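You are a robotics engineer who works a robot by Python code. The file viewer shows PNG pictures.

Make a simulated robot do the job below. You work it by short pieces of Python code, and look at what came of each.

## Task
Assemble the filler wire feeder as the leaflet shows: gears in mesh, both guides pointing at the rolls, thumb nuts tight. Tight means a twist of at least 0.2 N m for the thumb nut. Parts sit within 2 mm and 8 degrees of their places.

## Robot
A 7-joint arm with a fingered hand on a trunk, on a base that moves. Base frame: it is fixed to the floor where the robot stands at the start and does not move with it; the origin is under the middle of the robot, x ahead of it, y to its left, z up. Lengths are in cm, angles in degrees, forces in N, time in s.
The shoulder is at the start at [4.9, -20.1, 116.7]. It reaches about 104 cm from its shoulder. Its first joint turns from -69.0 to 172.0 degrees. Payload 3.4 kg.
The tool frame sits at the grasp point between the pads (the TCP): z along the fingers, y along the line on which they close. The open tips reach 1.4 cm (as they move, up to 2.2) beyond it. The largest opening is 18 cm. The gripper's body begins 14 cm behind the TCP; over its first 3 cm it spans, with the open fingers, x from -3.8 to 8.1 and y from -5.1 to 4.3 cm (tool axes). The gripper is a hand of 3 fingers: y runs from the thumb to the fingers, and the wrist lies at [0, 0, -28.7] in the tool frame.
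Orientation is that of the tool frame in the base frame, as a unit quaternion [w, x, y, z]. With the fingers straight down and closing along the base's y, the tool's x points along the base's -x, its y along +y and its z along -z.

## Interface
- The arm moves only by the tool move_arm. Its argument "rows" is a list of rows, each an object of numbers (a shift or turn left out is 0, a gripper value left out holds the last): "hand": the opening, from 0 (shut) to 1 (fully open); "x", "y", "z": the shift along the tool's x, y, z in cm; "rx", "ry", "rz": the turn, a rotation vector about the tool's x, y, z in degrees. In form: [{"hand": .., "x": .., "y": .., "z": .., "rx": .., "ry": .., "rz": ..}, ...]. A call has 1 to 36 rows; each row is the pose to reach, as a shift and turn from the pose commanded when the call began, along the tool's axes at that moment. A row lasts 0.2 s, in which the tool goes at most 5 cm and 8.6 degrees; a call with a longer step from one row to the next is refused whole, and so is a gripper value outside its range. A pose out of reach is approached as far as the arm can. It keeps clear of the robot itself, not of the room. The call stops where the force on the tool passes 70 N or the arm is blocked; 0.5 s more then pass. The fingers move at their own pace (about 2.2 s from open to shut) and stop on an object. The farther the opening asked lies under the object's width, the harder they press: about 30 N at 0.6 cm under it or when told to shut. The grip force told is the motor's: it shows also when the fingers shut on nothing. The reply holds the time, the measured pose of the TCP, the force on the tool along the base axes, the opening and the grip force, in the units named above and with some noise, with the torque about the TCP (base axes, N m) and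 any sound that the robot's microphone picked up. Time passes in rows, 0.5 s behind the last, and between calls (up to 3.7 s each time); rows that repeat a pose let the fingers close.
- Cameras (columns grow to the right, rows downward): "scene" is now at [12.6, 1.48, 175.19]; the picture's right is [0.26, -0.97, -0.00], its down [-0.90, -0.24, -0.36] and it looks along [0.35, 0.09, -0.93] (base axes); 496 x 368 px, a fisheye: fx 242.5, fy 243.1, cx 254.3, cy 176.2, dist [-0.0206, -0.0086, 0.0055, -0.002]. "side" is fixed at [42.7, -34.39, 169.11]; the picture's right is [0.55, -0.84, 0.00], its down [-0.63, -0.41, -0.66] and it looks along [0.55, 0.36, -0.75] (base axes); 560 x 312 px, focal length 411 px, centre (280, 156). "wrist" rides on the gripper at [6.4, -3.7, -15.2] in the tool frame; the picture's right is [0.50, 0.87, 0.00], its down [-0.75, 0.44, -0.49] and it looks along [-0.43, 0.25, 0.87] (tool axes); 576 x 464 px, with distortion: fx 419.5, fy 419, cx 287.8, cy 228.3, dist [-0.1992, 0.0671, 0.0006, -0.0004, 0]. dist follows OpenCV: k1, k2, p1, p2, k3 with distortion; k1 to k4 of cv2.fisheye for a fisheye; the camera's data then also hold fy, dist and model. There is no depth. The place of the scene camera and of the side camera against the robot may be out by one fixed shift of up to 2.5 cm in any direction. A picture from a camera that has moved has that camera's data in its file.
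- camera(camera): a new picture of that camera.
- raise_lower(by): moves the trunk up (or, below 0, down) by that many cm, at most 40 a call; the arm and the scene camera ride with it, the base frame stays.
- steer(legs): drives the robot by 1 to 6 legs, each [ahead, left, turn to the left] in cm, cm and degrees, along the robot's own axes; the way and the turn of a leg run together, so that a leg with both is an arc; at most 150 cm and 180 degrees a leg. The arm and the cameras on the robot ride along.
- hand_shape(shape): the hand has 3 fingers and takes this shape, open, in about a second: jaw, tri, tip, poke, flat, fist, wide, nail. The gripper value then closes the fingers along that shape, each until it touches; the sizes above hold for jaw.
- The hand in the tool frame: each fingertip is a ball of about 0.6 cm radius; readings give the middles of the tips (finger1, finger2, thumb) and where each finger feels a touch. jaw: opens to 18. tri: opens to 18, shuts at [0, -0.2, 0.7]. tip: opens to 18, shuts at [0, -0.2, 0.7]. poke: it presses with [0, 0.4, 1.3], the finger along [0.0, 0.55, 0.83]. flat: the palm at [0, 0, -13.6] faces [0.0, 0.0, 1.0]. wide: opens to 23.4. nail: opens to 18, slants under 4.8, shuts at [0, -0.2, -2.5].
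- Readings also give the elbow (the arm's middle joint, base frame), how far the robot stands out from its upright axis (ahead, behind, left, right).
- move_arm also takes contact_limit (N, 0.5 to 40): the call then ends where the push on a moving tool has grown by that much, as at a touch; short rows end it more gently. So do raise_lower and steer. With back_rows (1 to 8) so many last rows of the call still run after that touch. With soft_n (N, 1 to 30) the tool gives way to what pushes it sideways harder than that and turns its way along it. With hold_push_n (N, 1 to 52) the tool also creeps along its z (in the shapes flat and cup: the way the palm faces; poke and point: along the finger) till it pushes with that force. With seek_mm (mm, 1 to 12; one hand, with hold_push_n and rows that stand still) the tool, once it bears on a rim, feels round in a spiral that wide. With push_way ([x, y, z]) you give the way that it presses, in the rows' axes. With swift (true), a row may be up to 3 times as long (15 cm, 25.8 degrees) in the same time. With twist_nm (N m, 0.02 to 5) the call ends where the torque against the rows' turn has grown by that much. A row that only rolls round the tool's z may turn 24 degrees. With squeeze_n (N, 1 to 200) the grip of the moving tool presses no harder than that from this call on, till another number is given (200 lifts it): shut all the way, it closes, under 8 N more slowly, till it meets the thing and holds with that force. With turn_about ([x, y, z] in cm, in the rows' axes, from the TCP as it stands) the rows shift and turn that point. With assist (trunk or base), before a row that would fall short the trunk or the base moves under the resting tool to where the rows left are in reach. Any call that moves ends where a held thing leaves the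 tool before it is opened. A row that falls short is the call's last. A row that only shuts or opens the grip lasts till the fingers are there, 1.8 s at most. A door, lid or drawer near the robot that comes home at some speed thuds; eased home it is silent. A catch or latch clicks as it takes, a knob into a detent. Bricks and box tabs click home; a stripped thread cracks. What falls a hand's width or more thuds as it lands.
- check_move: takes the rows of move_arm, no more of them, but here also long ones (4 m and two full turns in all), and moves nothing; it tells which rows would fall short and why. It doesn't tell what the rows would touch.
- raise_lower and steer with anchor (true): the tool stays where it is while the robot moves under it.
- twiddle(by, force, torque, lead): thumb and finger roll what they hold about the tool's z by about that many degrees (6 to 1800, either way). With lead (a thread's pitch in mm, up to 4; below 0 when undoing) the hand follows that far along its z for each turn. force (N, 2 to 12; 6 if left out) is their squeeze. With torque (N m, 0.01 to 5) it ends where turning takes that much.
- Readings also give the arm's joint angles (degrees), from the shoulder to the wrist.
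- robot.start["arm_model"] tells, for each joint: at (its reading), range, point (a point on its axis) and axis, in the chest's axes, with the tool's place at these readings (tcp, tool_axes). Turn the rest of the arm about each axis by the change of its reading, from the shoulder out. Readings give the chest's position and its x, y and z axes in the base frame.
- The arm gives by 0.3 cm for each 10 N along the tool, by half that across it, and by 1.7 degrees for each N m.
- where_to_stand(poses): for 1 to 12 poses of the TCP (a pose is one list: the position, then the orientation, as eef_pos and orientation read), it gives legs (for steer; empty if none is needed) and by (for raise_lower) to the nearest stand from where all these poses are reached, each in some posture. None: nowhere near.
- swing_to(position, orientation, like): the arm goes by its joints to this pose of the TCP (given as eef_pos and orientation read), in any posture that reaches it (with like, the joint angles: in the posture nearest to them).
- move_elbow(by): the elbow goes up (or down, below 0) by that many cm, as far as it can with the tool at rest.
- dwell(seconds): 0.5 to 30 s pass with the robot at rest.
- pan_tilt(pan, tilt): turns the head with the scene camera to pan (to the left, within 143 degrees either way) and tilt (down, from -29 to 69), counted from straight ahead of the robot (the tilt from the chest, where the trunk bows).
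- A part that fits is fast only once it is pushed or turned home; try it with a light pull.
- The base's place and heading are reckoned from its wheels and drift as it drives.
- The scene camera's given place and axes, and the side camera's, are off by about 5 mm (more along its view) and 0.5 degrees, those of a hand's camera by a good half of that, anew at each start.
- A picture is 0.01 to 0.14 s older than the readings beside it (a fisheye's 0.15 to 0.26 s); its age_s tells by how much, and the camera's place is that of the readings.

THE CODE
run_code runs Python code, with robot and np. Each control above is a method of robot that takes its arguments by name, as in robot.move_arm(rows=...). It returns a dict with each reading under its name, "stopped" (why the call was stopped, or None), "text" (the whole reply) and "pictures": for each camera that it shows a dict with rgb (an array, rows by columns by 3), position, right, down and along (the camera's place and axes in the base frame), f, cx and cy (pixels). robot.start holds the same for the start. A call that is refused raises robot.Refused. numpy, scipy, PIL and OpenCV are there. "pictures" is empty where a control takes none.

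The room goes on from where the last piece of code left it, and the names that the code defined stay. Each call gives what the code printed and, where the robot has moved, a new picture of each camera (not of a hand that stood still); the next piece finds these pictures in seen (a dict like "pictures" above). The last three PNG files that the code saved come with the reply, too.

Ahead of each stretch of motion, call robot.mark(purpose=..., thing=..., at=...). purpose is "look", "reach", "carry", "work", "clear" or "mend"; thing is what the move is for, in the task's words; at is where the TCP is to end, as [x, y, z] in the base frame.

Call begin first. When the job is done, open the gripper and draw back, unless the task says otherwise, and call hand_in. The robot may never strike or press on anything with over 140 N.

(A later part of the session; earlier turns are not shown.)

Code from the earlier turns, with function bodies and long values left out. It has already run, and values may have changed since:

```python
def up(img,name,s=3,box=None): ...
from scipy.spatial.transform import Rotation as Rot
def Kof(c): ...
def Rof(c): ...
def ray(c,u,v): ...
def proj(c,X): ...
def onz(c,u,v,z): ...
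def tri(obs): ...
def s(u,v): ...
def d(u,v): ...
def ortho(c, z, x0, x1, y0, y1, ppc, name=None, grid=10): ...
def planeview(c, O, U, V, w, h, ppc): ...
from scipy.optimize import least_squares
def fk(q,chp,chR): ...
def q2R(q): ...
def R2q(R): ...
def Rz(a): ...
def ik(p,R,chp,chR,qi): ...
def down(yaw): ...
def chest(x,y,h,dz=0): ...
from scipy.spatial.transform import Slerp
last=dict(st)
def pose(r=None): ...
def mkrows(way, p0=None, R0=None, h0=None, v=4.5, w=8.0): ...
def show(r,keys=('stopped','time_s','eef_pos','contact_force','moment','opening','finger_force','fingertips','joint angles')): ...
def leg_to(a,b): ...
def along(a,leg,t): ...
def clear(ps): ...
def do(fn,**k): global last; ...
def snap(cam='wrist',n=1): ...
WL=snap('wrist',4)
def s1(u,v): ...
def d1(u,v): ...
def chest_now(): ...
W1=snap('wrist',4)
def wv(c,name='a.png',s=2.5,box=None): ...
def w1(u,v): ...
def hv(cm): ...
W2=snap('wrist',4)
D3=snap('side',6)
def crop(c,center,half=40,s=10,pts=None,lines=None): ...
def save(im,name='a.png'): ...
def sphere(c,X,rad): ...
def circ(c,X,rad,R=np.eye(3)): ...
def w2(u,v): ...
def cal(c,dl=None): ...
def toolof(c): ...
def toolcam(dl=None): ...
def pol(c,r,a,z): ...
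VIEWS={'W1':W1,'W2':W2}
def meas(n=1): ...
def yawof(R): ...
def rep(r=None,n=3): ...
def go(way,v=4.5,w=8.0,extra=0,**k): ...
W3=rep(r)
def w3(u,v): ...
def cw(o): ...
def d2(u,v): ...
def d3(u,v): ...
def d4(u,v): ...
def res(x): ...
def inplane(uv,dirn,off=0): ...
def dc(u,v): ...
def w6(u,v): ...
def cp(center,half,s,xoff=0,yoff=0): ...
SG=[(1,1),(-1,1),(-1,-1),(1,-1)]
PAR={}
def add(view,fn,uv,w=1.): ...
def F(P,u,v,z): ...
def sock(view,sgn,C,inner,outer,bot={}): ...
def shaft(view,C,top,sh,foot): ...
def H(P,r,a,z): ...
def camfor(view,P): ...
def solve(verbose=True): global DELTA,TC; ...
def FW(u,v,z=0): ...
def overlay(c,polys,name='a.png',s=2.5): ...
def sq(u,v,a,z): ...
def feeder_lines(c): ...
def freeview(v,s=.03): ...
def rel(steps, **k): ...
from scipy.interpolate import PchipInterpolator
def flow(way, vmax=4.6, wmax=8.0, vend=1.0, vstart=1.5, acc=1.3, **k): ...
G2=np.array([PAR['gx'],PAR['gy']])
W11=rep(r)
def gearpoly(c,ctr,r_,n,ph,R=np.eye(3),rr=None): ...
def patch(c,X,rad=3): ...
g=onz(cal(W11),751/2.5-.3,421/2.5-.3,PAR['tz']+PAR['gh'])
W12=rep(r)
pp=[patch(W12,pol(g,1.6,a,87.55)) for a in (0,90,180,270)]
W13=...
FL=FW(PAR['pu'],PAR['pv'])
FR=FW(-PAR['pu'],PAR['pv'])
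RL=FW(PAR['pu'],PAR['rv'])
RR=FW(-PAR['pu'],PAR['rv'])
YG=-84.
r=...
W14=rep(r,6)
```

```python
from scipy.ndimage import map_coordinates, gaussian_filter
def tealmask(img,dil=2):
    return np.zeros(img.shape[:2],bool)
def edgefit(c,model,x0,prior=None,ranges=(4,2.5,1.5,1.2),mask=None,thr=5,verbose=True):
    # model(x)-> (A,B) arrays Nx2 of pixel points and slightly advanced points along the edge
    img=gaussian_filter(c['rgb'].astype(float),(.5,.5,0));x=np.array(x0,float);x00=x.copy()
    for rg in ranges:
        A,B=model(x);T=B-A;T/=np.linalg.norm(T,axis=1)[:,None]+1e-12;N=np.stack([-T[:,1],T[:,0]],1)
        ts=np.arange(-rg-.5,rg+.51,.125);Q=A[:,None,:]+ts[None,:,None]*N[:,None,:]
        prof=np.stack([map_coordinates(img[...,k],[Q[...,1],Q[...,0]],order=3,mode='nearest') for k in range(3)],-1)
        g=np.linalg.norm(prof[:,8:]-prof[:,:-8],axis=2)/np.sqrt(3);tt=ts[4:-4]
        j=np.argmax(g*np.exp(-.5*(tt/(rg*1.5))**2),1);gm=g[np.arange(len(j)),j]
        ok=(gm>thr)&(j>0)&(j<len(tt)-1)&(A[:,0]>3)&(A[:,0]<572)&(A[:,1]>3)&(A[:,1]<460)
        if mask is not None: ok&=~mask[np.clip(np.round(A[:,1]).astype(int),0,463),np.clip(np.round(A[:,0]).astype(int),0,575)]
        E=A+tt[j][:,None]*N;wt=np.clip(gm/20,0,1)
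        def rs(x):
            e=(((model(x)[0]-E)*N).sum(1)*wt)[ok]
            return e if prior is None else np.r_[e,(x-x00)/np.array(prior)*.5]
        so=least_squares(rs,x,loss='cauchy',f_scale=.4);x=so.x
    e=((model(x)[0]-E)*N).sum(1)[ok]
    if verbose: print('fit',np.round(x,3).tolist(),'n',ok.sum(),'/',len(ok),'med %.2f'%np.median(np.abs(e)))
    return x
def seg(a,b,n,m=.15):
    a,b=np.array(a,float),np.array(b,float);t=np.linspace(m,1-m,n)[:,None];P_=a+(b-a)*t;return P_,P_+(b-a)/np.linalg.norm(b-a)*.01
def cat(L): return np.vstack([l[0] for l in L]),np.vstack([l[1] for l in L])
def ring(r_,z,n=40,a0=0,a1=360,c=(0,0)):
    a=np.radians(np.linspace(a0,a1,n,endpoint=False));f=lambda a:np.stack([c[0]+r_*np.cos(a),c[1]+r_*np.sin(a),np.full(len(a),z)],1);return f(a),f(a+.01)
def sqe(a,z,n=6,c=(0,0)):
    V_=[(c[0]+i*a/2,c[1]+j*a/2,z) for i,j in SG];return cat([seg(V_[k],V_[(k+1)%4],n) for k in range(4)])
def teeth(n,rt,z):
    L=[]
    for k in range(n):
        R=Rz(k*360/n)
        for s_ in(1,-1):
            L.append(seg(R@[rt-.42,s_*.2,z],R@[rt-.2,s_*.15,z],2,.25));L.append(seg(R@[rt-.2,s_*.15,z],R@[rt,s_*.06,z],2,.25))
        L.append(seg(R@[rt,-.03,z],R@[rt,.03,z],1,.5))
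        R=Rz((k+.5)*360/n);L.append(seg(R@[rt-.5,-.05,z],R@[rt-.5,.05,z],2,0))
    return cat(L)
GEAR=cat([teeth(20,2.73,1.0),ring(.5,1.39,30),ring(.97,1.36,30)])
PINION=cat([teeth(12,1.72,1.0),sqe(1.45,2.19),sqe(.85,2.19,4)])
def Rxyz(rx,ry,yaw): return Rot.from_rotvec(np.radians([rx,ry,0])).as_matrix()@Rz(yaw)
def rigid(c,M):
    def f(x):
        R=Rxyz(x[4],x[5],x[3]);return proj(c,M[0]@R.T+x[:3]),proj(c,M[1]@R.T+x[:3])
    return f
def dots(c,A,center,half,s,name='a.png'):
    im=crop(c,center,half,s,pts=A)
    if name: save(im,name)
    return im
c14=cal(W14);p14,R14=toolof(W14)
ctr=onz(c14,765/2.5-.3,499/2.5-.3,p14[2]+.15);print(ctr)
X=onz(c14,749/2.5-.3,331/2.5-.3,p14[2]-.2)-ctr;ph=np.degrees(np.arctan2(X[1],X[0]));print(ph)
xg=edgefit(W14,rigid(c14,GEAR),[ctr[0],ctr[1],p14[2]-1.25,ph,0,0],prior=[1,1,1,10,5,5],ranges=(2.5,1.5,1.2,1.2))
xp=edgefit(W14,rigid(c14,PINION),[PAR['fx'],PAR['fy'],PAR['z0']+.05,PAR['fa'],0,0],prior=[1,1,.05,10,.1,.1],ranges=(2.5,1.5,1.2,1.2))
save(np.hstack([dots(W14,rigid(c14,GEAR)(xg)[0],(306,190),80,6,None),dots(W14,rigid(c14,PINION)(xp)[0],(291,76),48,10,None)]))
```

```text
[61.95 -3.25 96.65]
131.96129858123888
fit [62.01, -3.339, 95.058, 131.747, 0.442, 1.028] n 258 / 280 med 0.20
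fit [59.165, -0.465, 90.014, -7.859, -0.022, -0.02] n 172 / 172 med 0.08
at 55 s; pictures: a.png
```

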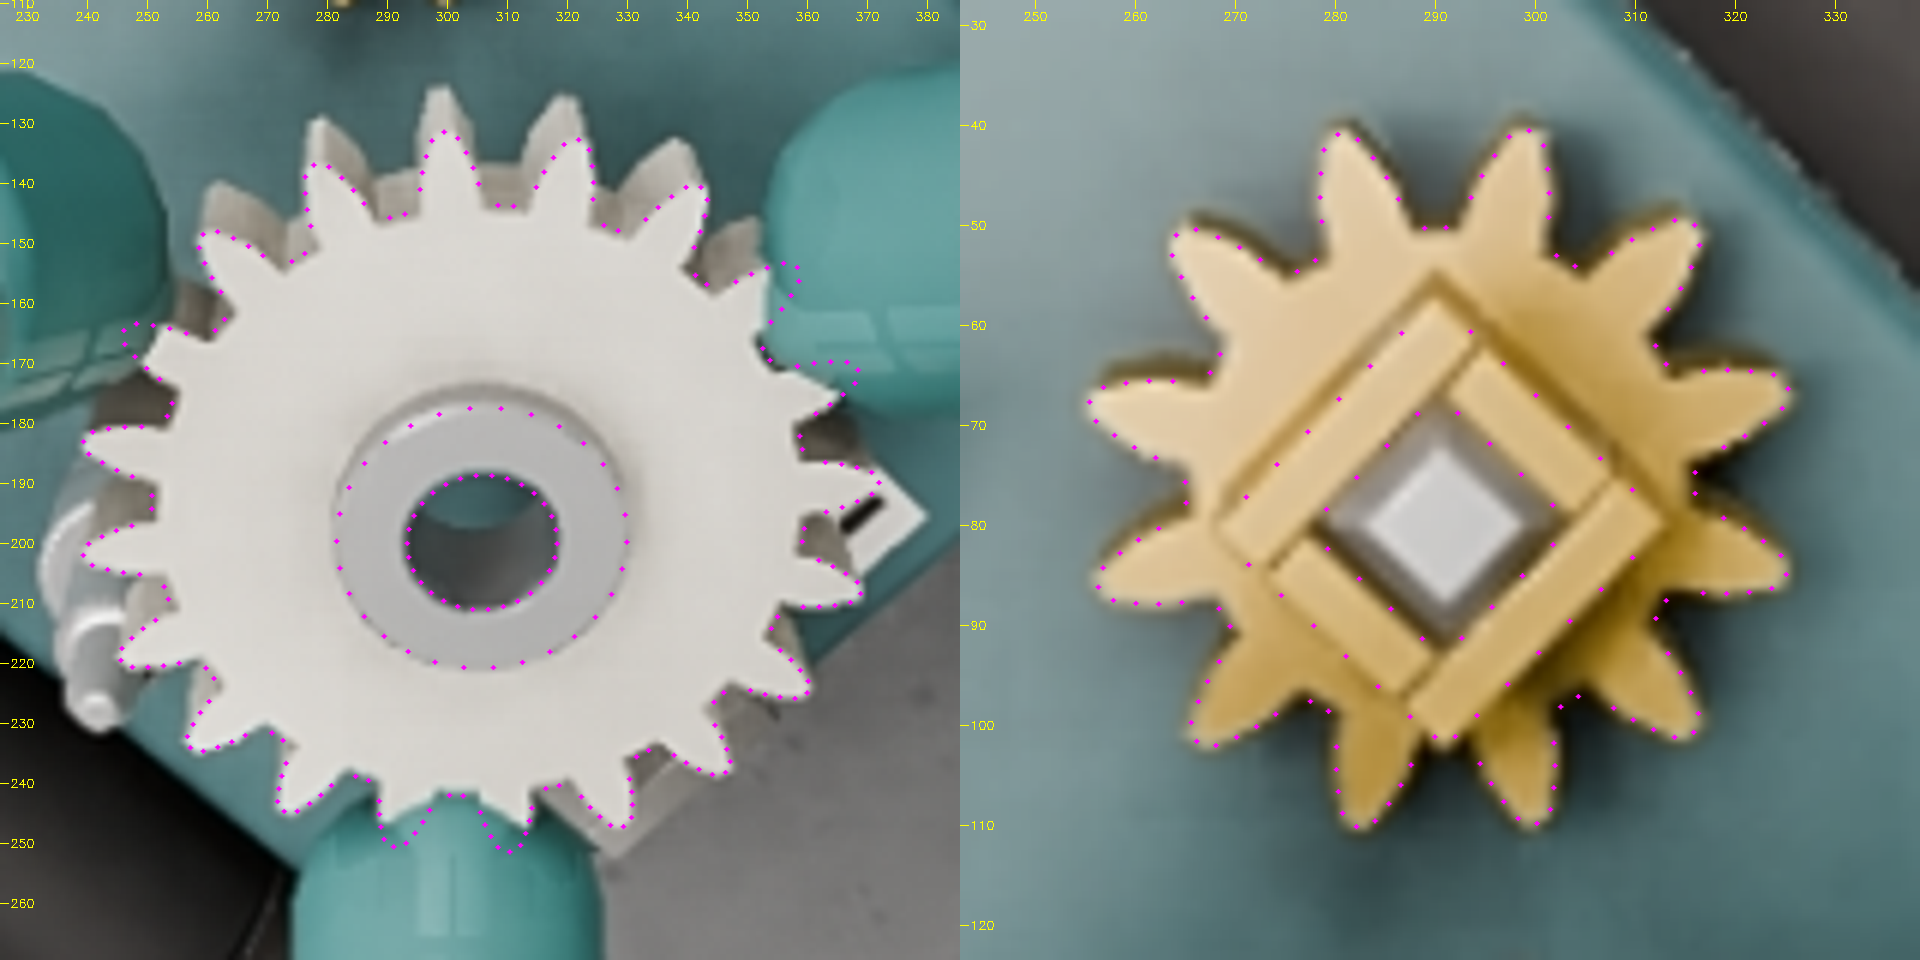

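```python
x13=edgefit(W13,rigid(cal(W13),GEAR),[101.25,-19.0,86.5,xg[3]+21.5,0,0],prior=[1,1,1,10,5,5],ranges=(2.5,1.5,1.2,1.2)); print(toolof(W13)[0])
shift=xp[:2]-[PAR['fx'],PAR['fy']]
dyaw=(140.6+xp[3])-xg[3]
off=np.r_[xg[:2]-p14[:2],0]
dxy=FL[:2]+shift-xg[:2]-(Rz(dyaw)@off-off)[:2];print(dxy,dyaw)
r=rel([(*dxy,-.2,dyaw,None,.2),(*dxy,-1.0,dyaw,None,.3),(*dxy,-3.7,dyaw,None,.45),(*dxy,-5.15,dyaw,None,.25)],contact_limit=8)
W15=rep(r,4); VIEWS['W15']=W15; overlay(W15,feeder_lines(W15))
```

```text
fit [101.286, -19.059, 86.248, 153.361, 0.18, 0.417] n 276 / 280 med 0.19
[101.06 -19.04  87.78]
[-0.25 -0.15] 0.9939993892897974
stop stopped in row 18: the force on the tool changed by as much as was asked; the commanded pose now lies on the row's line, as far along as the tool got | t 58.9 | tcp [61.62 -3.49 92.18] yaw -83.17 tilt [-0.16 -0.31] | F [2.1, -1.1, 2.3] M [0.04, 0.05, -0.03] | open 4.79 grip 14.0 [[2.68, 1.69, 0.66], [-2.27, 1.42, 0.56], [-0.02, -2.63, 0.51]]
    ['touch: [[2.57, 1.55, 0.6], [-2.19, 1.37, 0.63], [0.11, -2.4, 0.66]]', "joints allow a turn about the tool's z of: [210.0, -120.0]", "stopped in row 18: the force on the tool changed by as much as was asked; the commanded pose now lies on the row's line, as far along as the tool got"]
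at 59 s; pictures: scene, wrist, side, a.png
```

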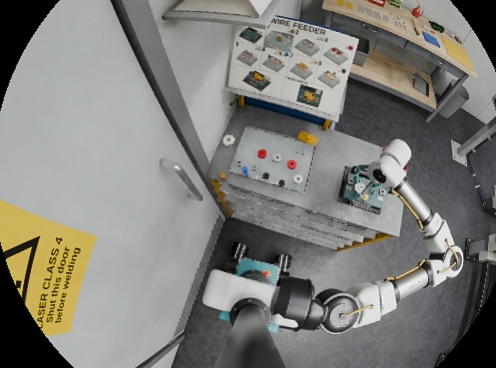

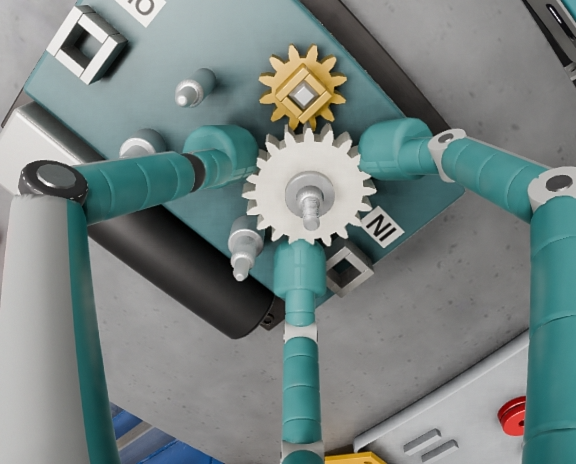

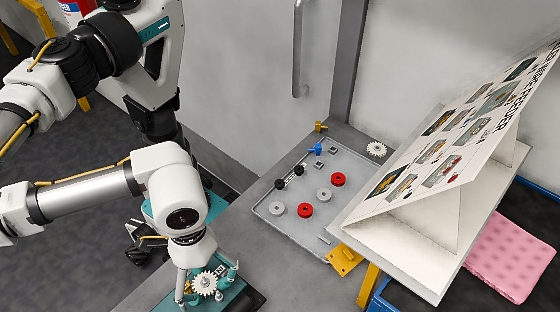

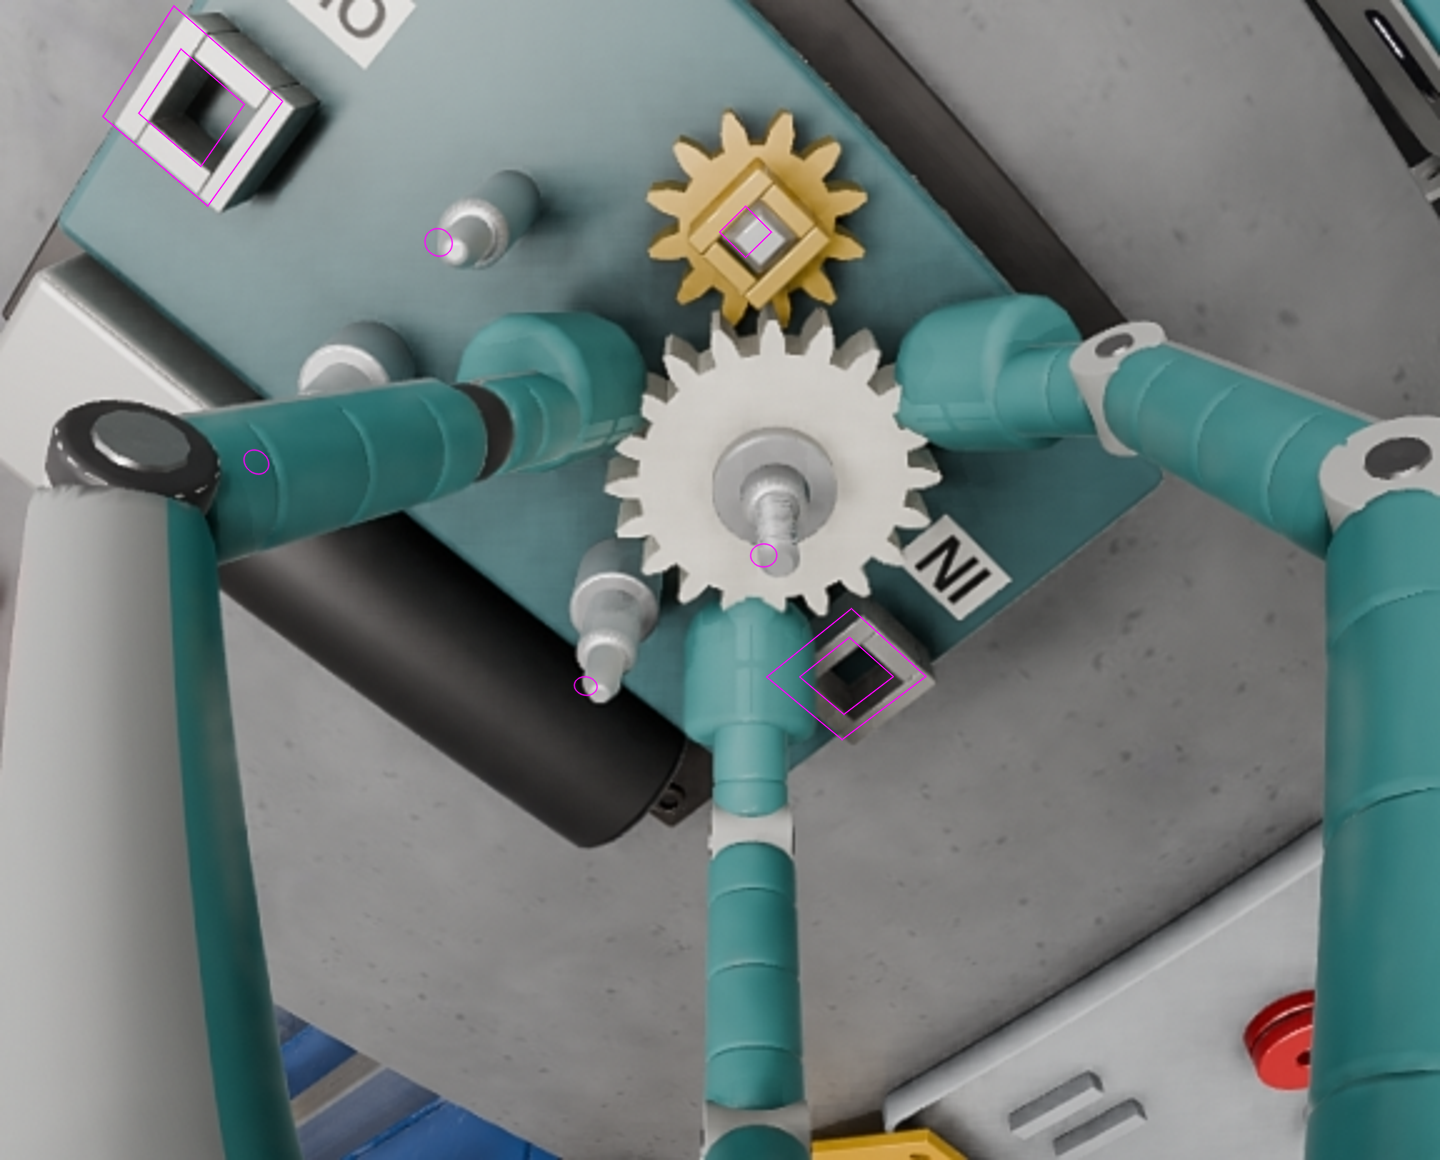

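```python
W15=snap('wrist',6);c15=cal(W15);p15,R15=toolof(W15);print(p15,last['robot x, y, heading'],last['chest position'])
o=onz(c15,758/2.5-.3,238/2.5-.3,92.3);print(o)
xp2=edgefit(W15,rigid(c15,PINION),[o[0],o[1],PAR['z0']+.05,PAR['fa'],0,0],prior=[1,1,.5,10,.1,.1],ranges=(2.5,1.5,1.2,1.2))
o=onz(c15,775/2.5-.3,490/2.5-.3,92.3)
xg2=edgefit(W15,rigid(c15,GEAR),[o[0],o[1],90.9,132.7,0,0],prior=[1,1,1,10,5,5],ranges=(2.5,1.5,1.2,1.2))
dd=xg2[:2]-xp2[:2];print(np.linalg.norm(dd),np.degrees(np.arctan2(dd[1],dd[0]))-xp2[3],xg2[3]-xp2[3])
save(np.hstack([crop(W15,(304,128),30,16),crop(W15,(304,128),30,16,pts=np.vstack([rigid(c15,GEAR)(xg2)[0],rigid(c15,PINION)(xp2)[0]]))]))
```

```text
[61.62 -3.49 92.18] [96.24, 44.13, -93.6] [95.64, 41.61, 118.2]
[59.24 -0.33 92.3 ]
fit [59.289, -0.374, 89.929, -7.776, -0.011, -0.014] n 166 / 172 med 0.17
fit [61.822, -3.286, 90.94, 129.35, 0.254, 2.918] n 187 / 280 med 0.25
3.8592077931669397 -41.20828014399224 137.12601690369027
at 59 s; pictures: a.png
```

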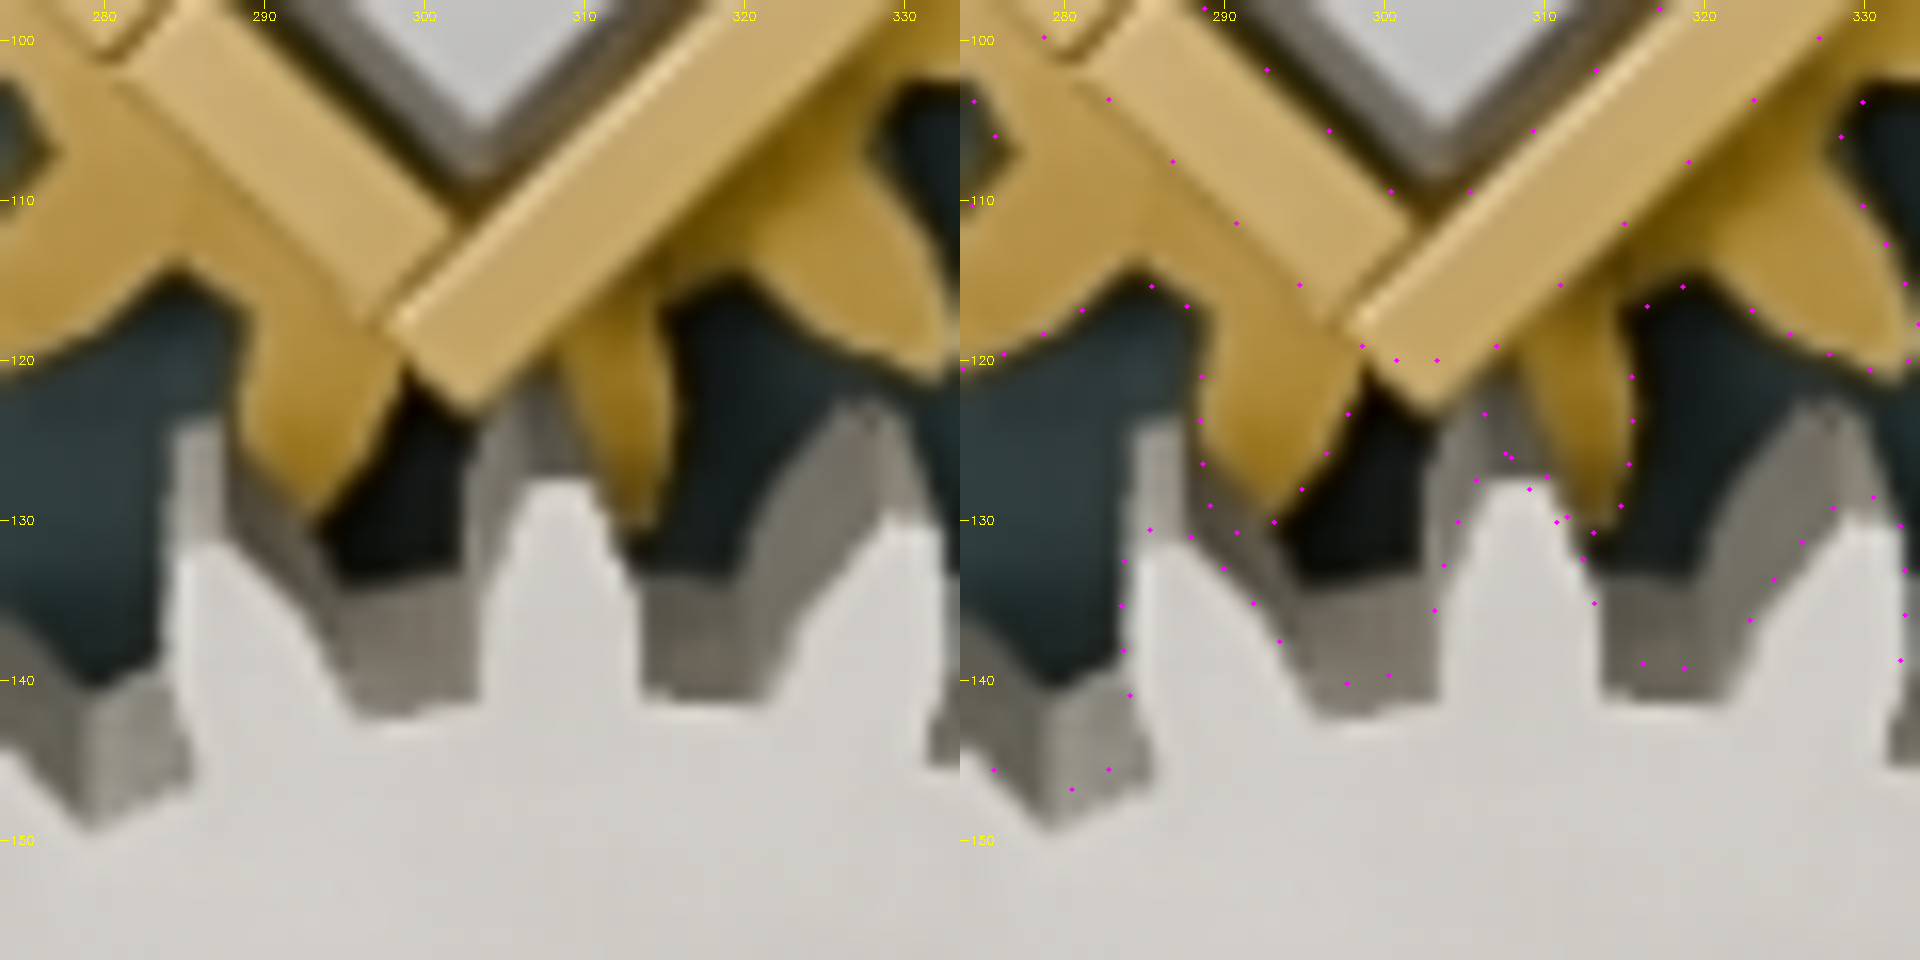

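```python
robot.mark(purpose='work',thing='white gear',at=[61.6,-3.35,91.2])
r=rel([(-.02,.08,0.03,1.6,None,.2),(-.04,.15,0.03,3.2,None,.2),(-.04,.15,-1.1,3.2,None,.16)],contact_limit=7)
W16=rep(r,4); VIEWS['W16']=W16; save(crop(W16,(304,150),100,6))
```

```text
stop stopped in row 10: the force on the tool changed by as much as was asked; the commanded pose now lies on the row's line, as far along as the tool got | t 61.4 | tcp [61.46 -3.6  91.43] yaw -79.96 tilt [ 0.11 -0.34] | F [2.0, -4.3, -1.2] M [0.0, 0.0, -0.02] | open 4.67 grip 13.8 [[2.67, 1.67, 0.76], [-2.33, 1.5, 0.54], [-0.04, -2.52, 0.56]]
    ['touch: [[2.44, 1.6, 0.67], [-2.11, 1.52, 0.62], [0.05, -2.33, 0.62]]', "joints allow a turn about the tool's z of: [220.0, -120.0]", "stopped in row 10: the force on the tool changed by as much as was asked; the commanded pose now lies on the row's line, as far along as the tool got"]
at 61 s; pictures: scene, wrist, side, a.png
```

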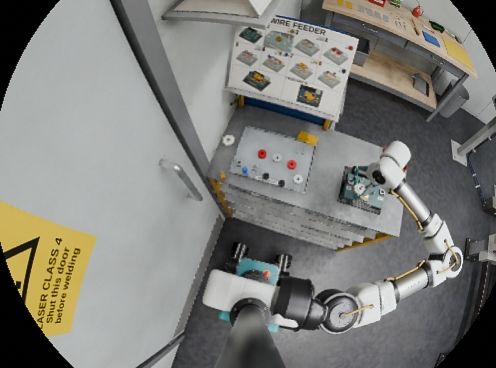

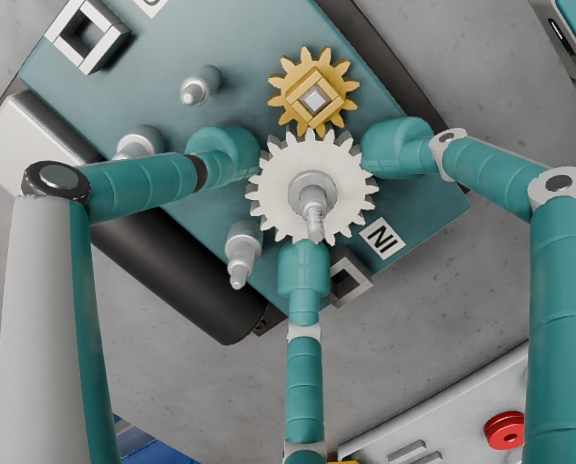

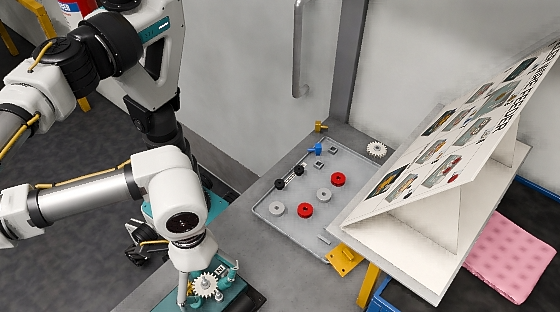

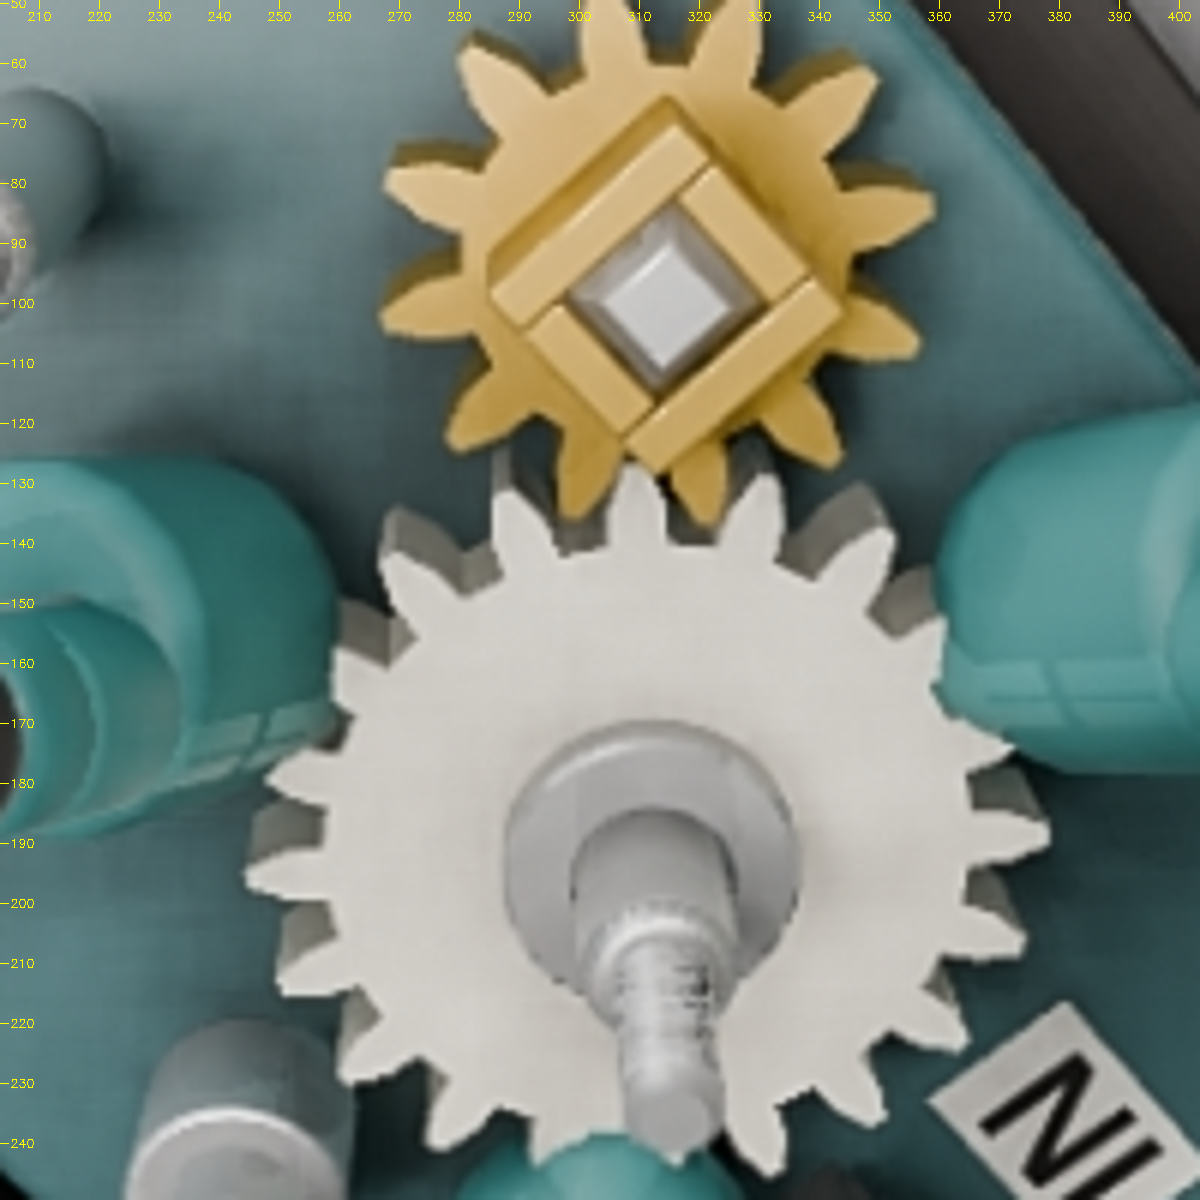

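```python
robot.mark(purpose='clear',thing='white gear',at=[61.6,-3.5,96.8])
r=rel([(0.05,0,.1,0,hv(6.0),1),(0.1,0,.25,0,hv(6.0),1),(0.15,0.05,1.6,0,hv(6.0),.7),(0.15,0.05,5.3,0,hv(6.0),2)])
W17=rep(r,6); VIEWS['W17']=W17; overlay(W17,feeder_lines(W17))
c17=cal(W17)
```

```text
stop None | t 63.9 | tcp [61.57 -3.34 96.61] yaw -79.87 tilt [ 0.12 -0.28] | F [0.5, 0.2, 0.1] M [-0.02, 0.0, 0.02] | open 6.09 grip 0.0 [[3.18, 1.84, 0.72], [-3.09, 1.9, 0.62], [0.03, -3.63, 0.64]]
    ["joints allow a turn about the tool's z of: [220.0, -120.0]"]
at 64 s; pictures: scene, wrist, side, a.png
```

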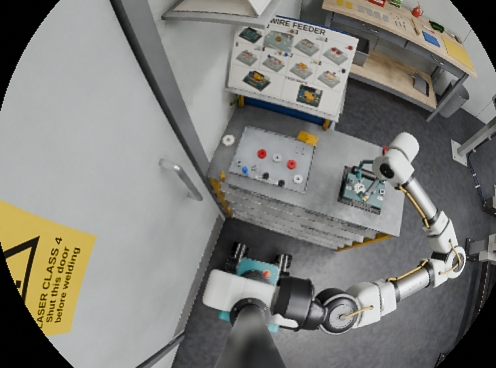

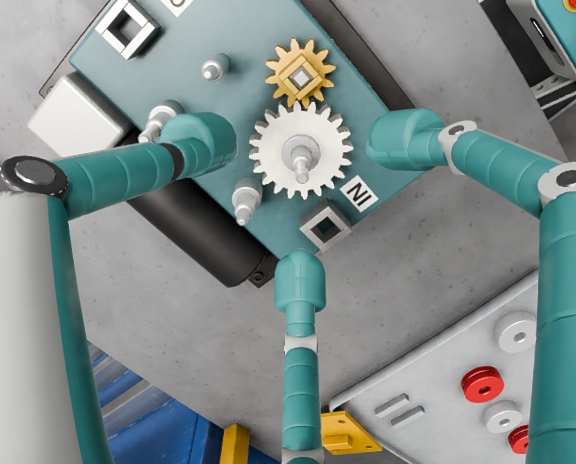

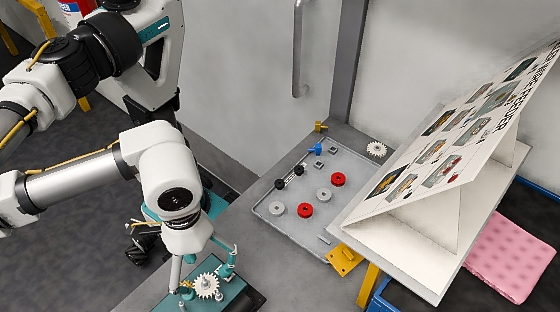

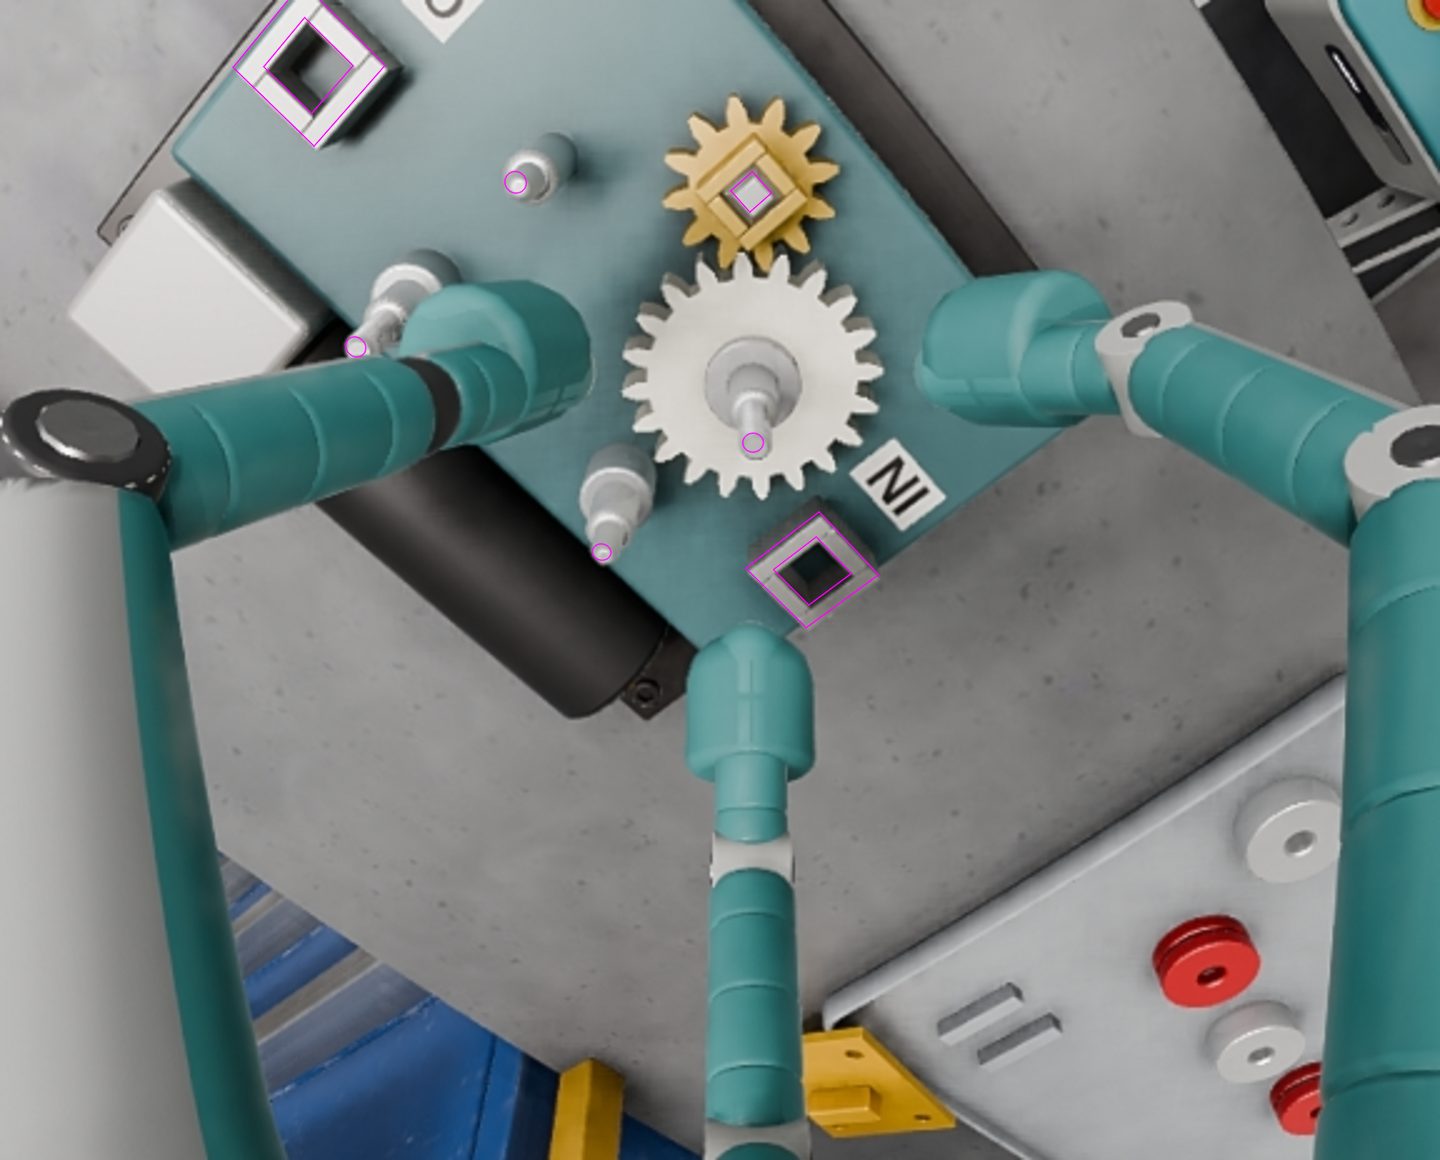

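```python
xp3=edgefit(W17,rigid(c17,PINION),[PAR['fx'],PAR['fy'],PAR['z0']+.05,PAR['fa'],0,0],prior=[1,1,.01,10,.1,.1],ranges=(2.5,1.5,1.2,1.2))
sh=xp3[:2]-[PAR['fx'],PAR['fy']]
def gear_s(c,sc=None):
    def f(x):
        R=Rxyz(x[4],x[5],x[3]);S_=np.array([x[6],x[6],1]);return proj(c,(GEAR[0]*S_)@R.T+x[:3]),proj(c,(GEAR[1]*S_)@R.T+x[:3])
    return f
x=edgefit(W17,gear_s(c17),[*(FL[:2]+sh),90.0,131.5,0,0,1],prior=[.01,.01,1,10,.1,.1,.1],ranges=(2.5,1.5,1.2,1.2))
x=edgefit(W11,gear_s(cal(W11)),[101.1,-19.04,86.55,-6.1,0,0,1],prior=[1,1,.01,10,.1,.1,.1],ranges=(2.5,1.5,1.2,1.2))
x=edgefit(W13,gear_s(cal(W13)),[101.25,-19.04,86.55,153.3,0,0,1],prior=[1,1,.01,10,.1,.1,.1],ranges=(2.5,1.5,1.2,1.2))
c3=cal(W3);o=onz(c3,*w3(1171,697)[1:],87.6);X=onz(c3,*w3(1147,789)[1:],87.2)-o;print(o)
xw=edgefit(W3,rigid(c3,GEAR),[o[0],o[1],86.2,np.degrees(np.arctan2(X[1],X[0])),0,0],prior=[1,1,.02,10,.1,.1],ranges=(2.5,1.5,1.2,1.2));print(xw[3]%18)
dots(W3,rigid(c3,GEAR)(xw)[0],(463,268),65,7)
print('bench end',onz(cal(W11),1330/2.5,888/2.5,86.2),onz(cal(W11),810/2.5,1057/2.5,86.2),'rim',onz(cal(W11),1300/2.5,707/2.5,87.75),onz(cal(W11),1000/2.5,825/2.5,87.75))
print('pipe nut',tri([cw(w1(1212,962)),cw(w2(1178,1058))]))
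print('door bottom',onz(cal(W1),942/2.5,40/2.5,0),onz(cal(W1),1400/2.5,128/2.5,0))
```

```text
fit [59.135, -0.444, 89.867, -8.178, -0.013, -0.024] n 172 / 172 med 0.17
fit [61.794, -3.462, 89.863, 135.615, 0.006, 0.013, 1.0] n 273 / 280 med 0.18
fit [101.137, -19.068, 86.55, -6.003, 0.01, 0.01, 0.99] n 278 / 280 med 0.18
fit [101.169, -18.999, 86.55, 153.359, 0.018, 0.088, 0.98] n 276 / 280 med 0.19
[118.36 -16.38  87.6 ]
fit [118.594, -16.603, 85.856, -76.465, 0.072, 0.017] n 278 / 280 med 0.18
13.534890073503178
bench end [122.72 -12.83  86.2 ] [120.34 -29.    86.2 ] rim [113.83 -12.12  87.75] [112.96 -19.55  87.75]
pipe nut (array([120.8 , -32.19,  91.26]), [0.2, 0.4])
door bottom [126.91   1.07   0.  ] [181.82 -10.96   0.  ]
at 64 s; pictures: a.png
```

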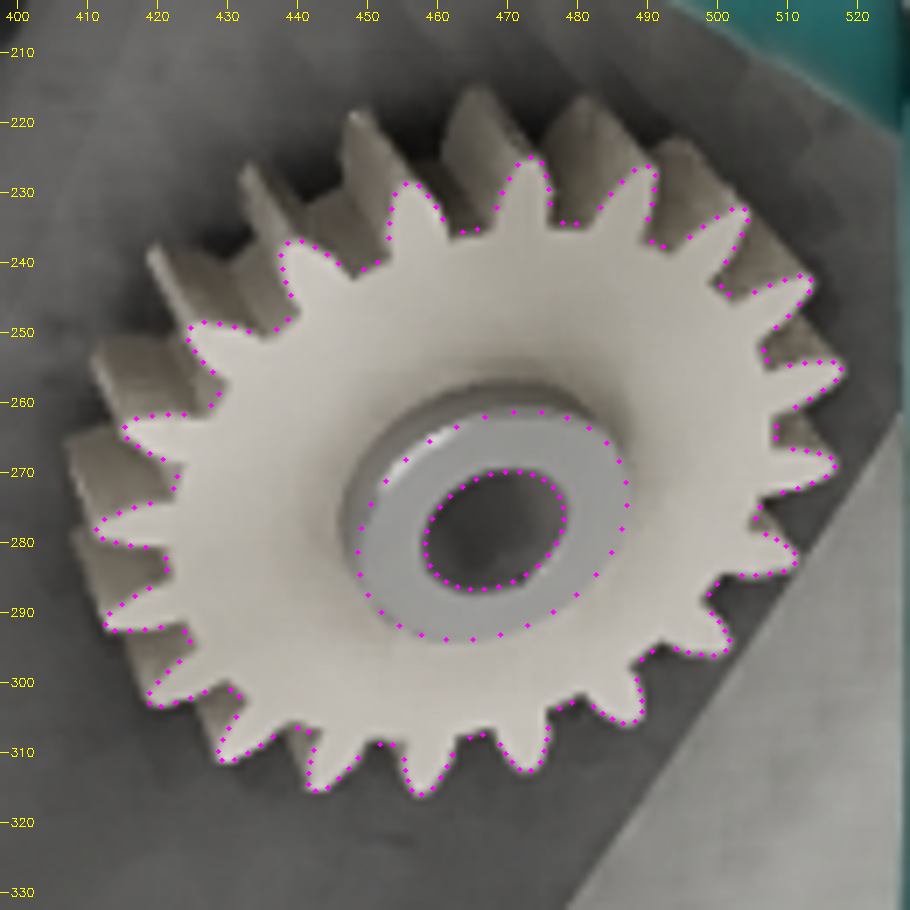

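```python
def edgefit(c,model,x0,prior=None,ranges=(2.5,1.5,1.2,1.2),mask=None,thr=5,verbose=True):
    img=gaussian_filter(c['rgb'].astype(float),(.5,.5,0));x=np.array(x0,float);x00=x.copy()
    for rg in ranges:
        A,B=model(x);T=B-A;T/=np.linalg.norm(T,axis=1)[:,None]+1e-12;N=np.stack([-T[:,1],T[:,0]],1)
        ts=np.arange(-rg-.5,rg+.51,.125);Q=A[:,None,:]+ts[None,:,None]*N[:,None,:]
        prof=np.stack([map_coordinates(img[...,k],[Q[...,1],Q[...,0]],order=3,mode='nearest') for k in range(3)],-1)
        g=np.linalg.norm(prof[:,8:]-prof[:,:-8],axis=2)/np.sqrt(3);tt=ts[4:-4]
        j=np.argmax(g*np.exp(-.5*(tt/(rg*1.5))**2),1);gm=g[np.arange(len(j)),j]
        ok=(gm>thr)&(j>0)&(j<len(tt)-1)&(A[:,0]>3)&(A[:,0]<572)&(A[:,1]>3)&(A[:,1]<460)
        if mask is not None: ok&=~mask[np.clip(np.round(A[:,1]).astype(int),0,463),np.clip(np.round(A[:,0]).astype(int),0,575)]
        E=A+tt[j][:,None]*N;w0=np.clip(gm/20,0,1)*ok;wt=w0.copy()
        for it in range(4):
            def rs(x):
                e=((model(x)[0]-E)*N).sum(1)*wt
                return e if prior is None else np.r_[e,(x-x00)/np.array(prior)*.5]
            x=least_squares(rs,x,method='lm').x
            e=((model(x)[0]-E)*N).sum(1);wt=w0/np.sqrt(1+(e/.4)**2)
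    edgefit.e=np.where(ok,e,np.nan)
    if verbose: print('fit',np.round(x,3).tolist(),'n',ok.sum(),'/',len(ok),'med %.2f'%np.median(np.abs(e[ok])))
    return x
save(np.hstack([crop(WL,(477,42),20,12),crop(W1,(484,385),20,12),crop(W2,(471,423),20,12)]),'a.png')
D5=snap('side',6);S5=snap('scene',6)
up(D5['rgb'],'b.png',6,(280,0,460,170))
up(D3['rgb'],'c.png',8,(300,10,420,130))
```

```text
at 64 s; pictures: a.png, b.png, c.png
```

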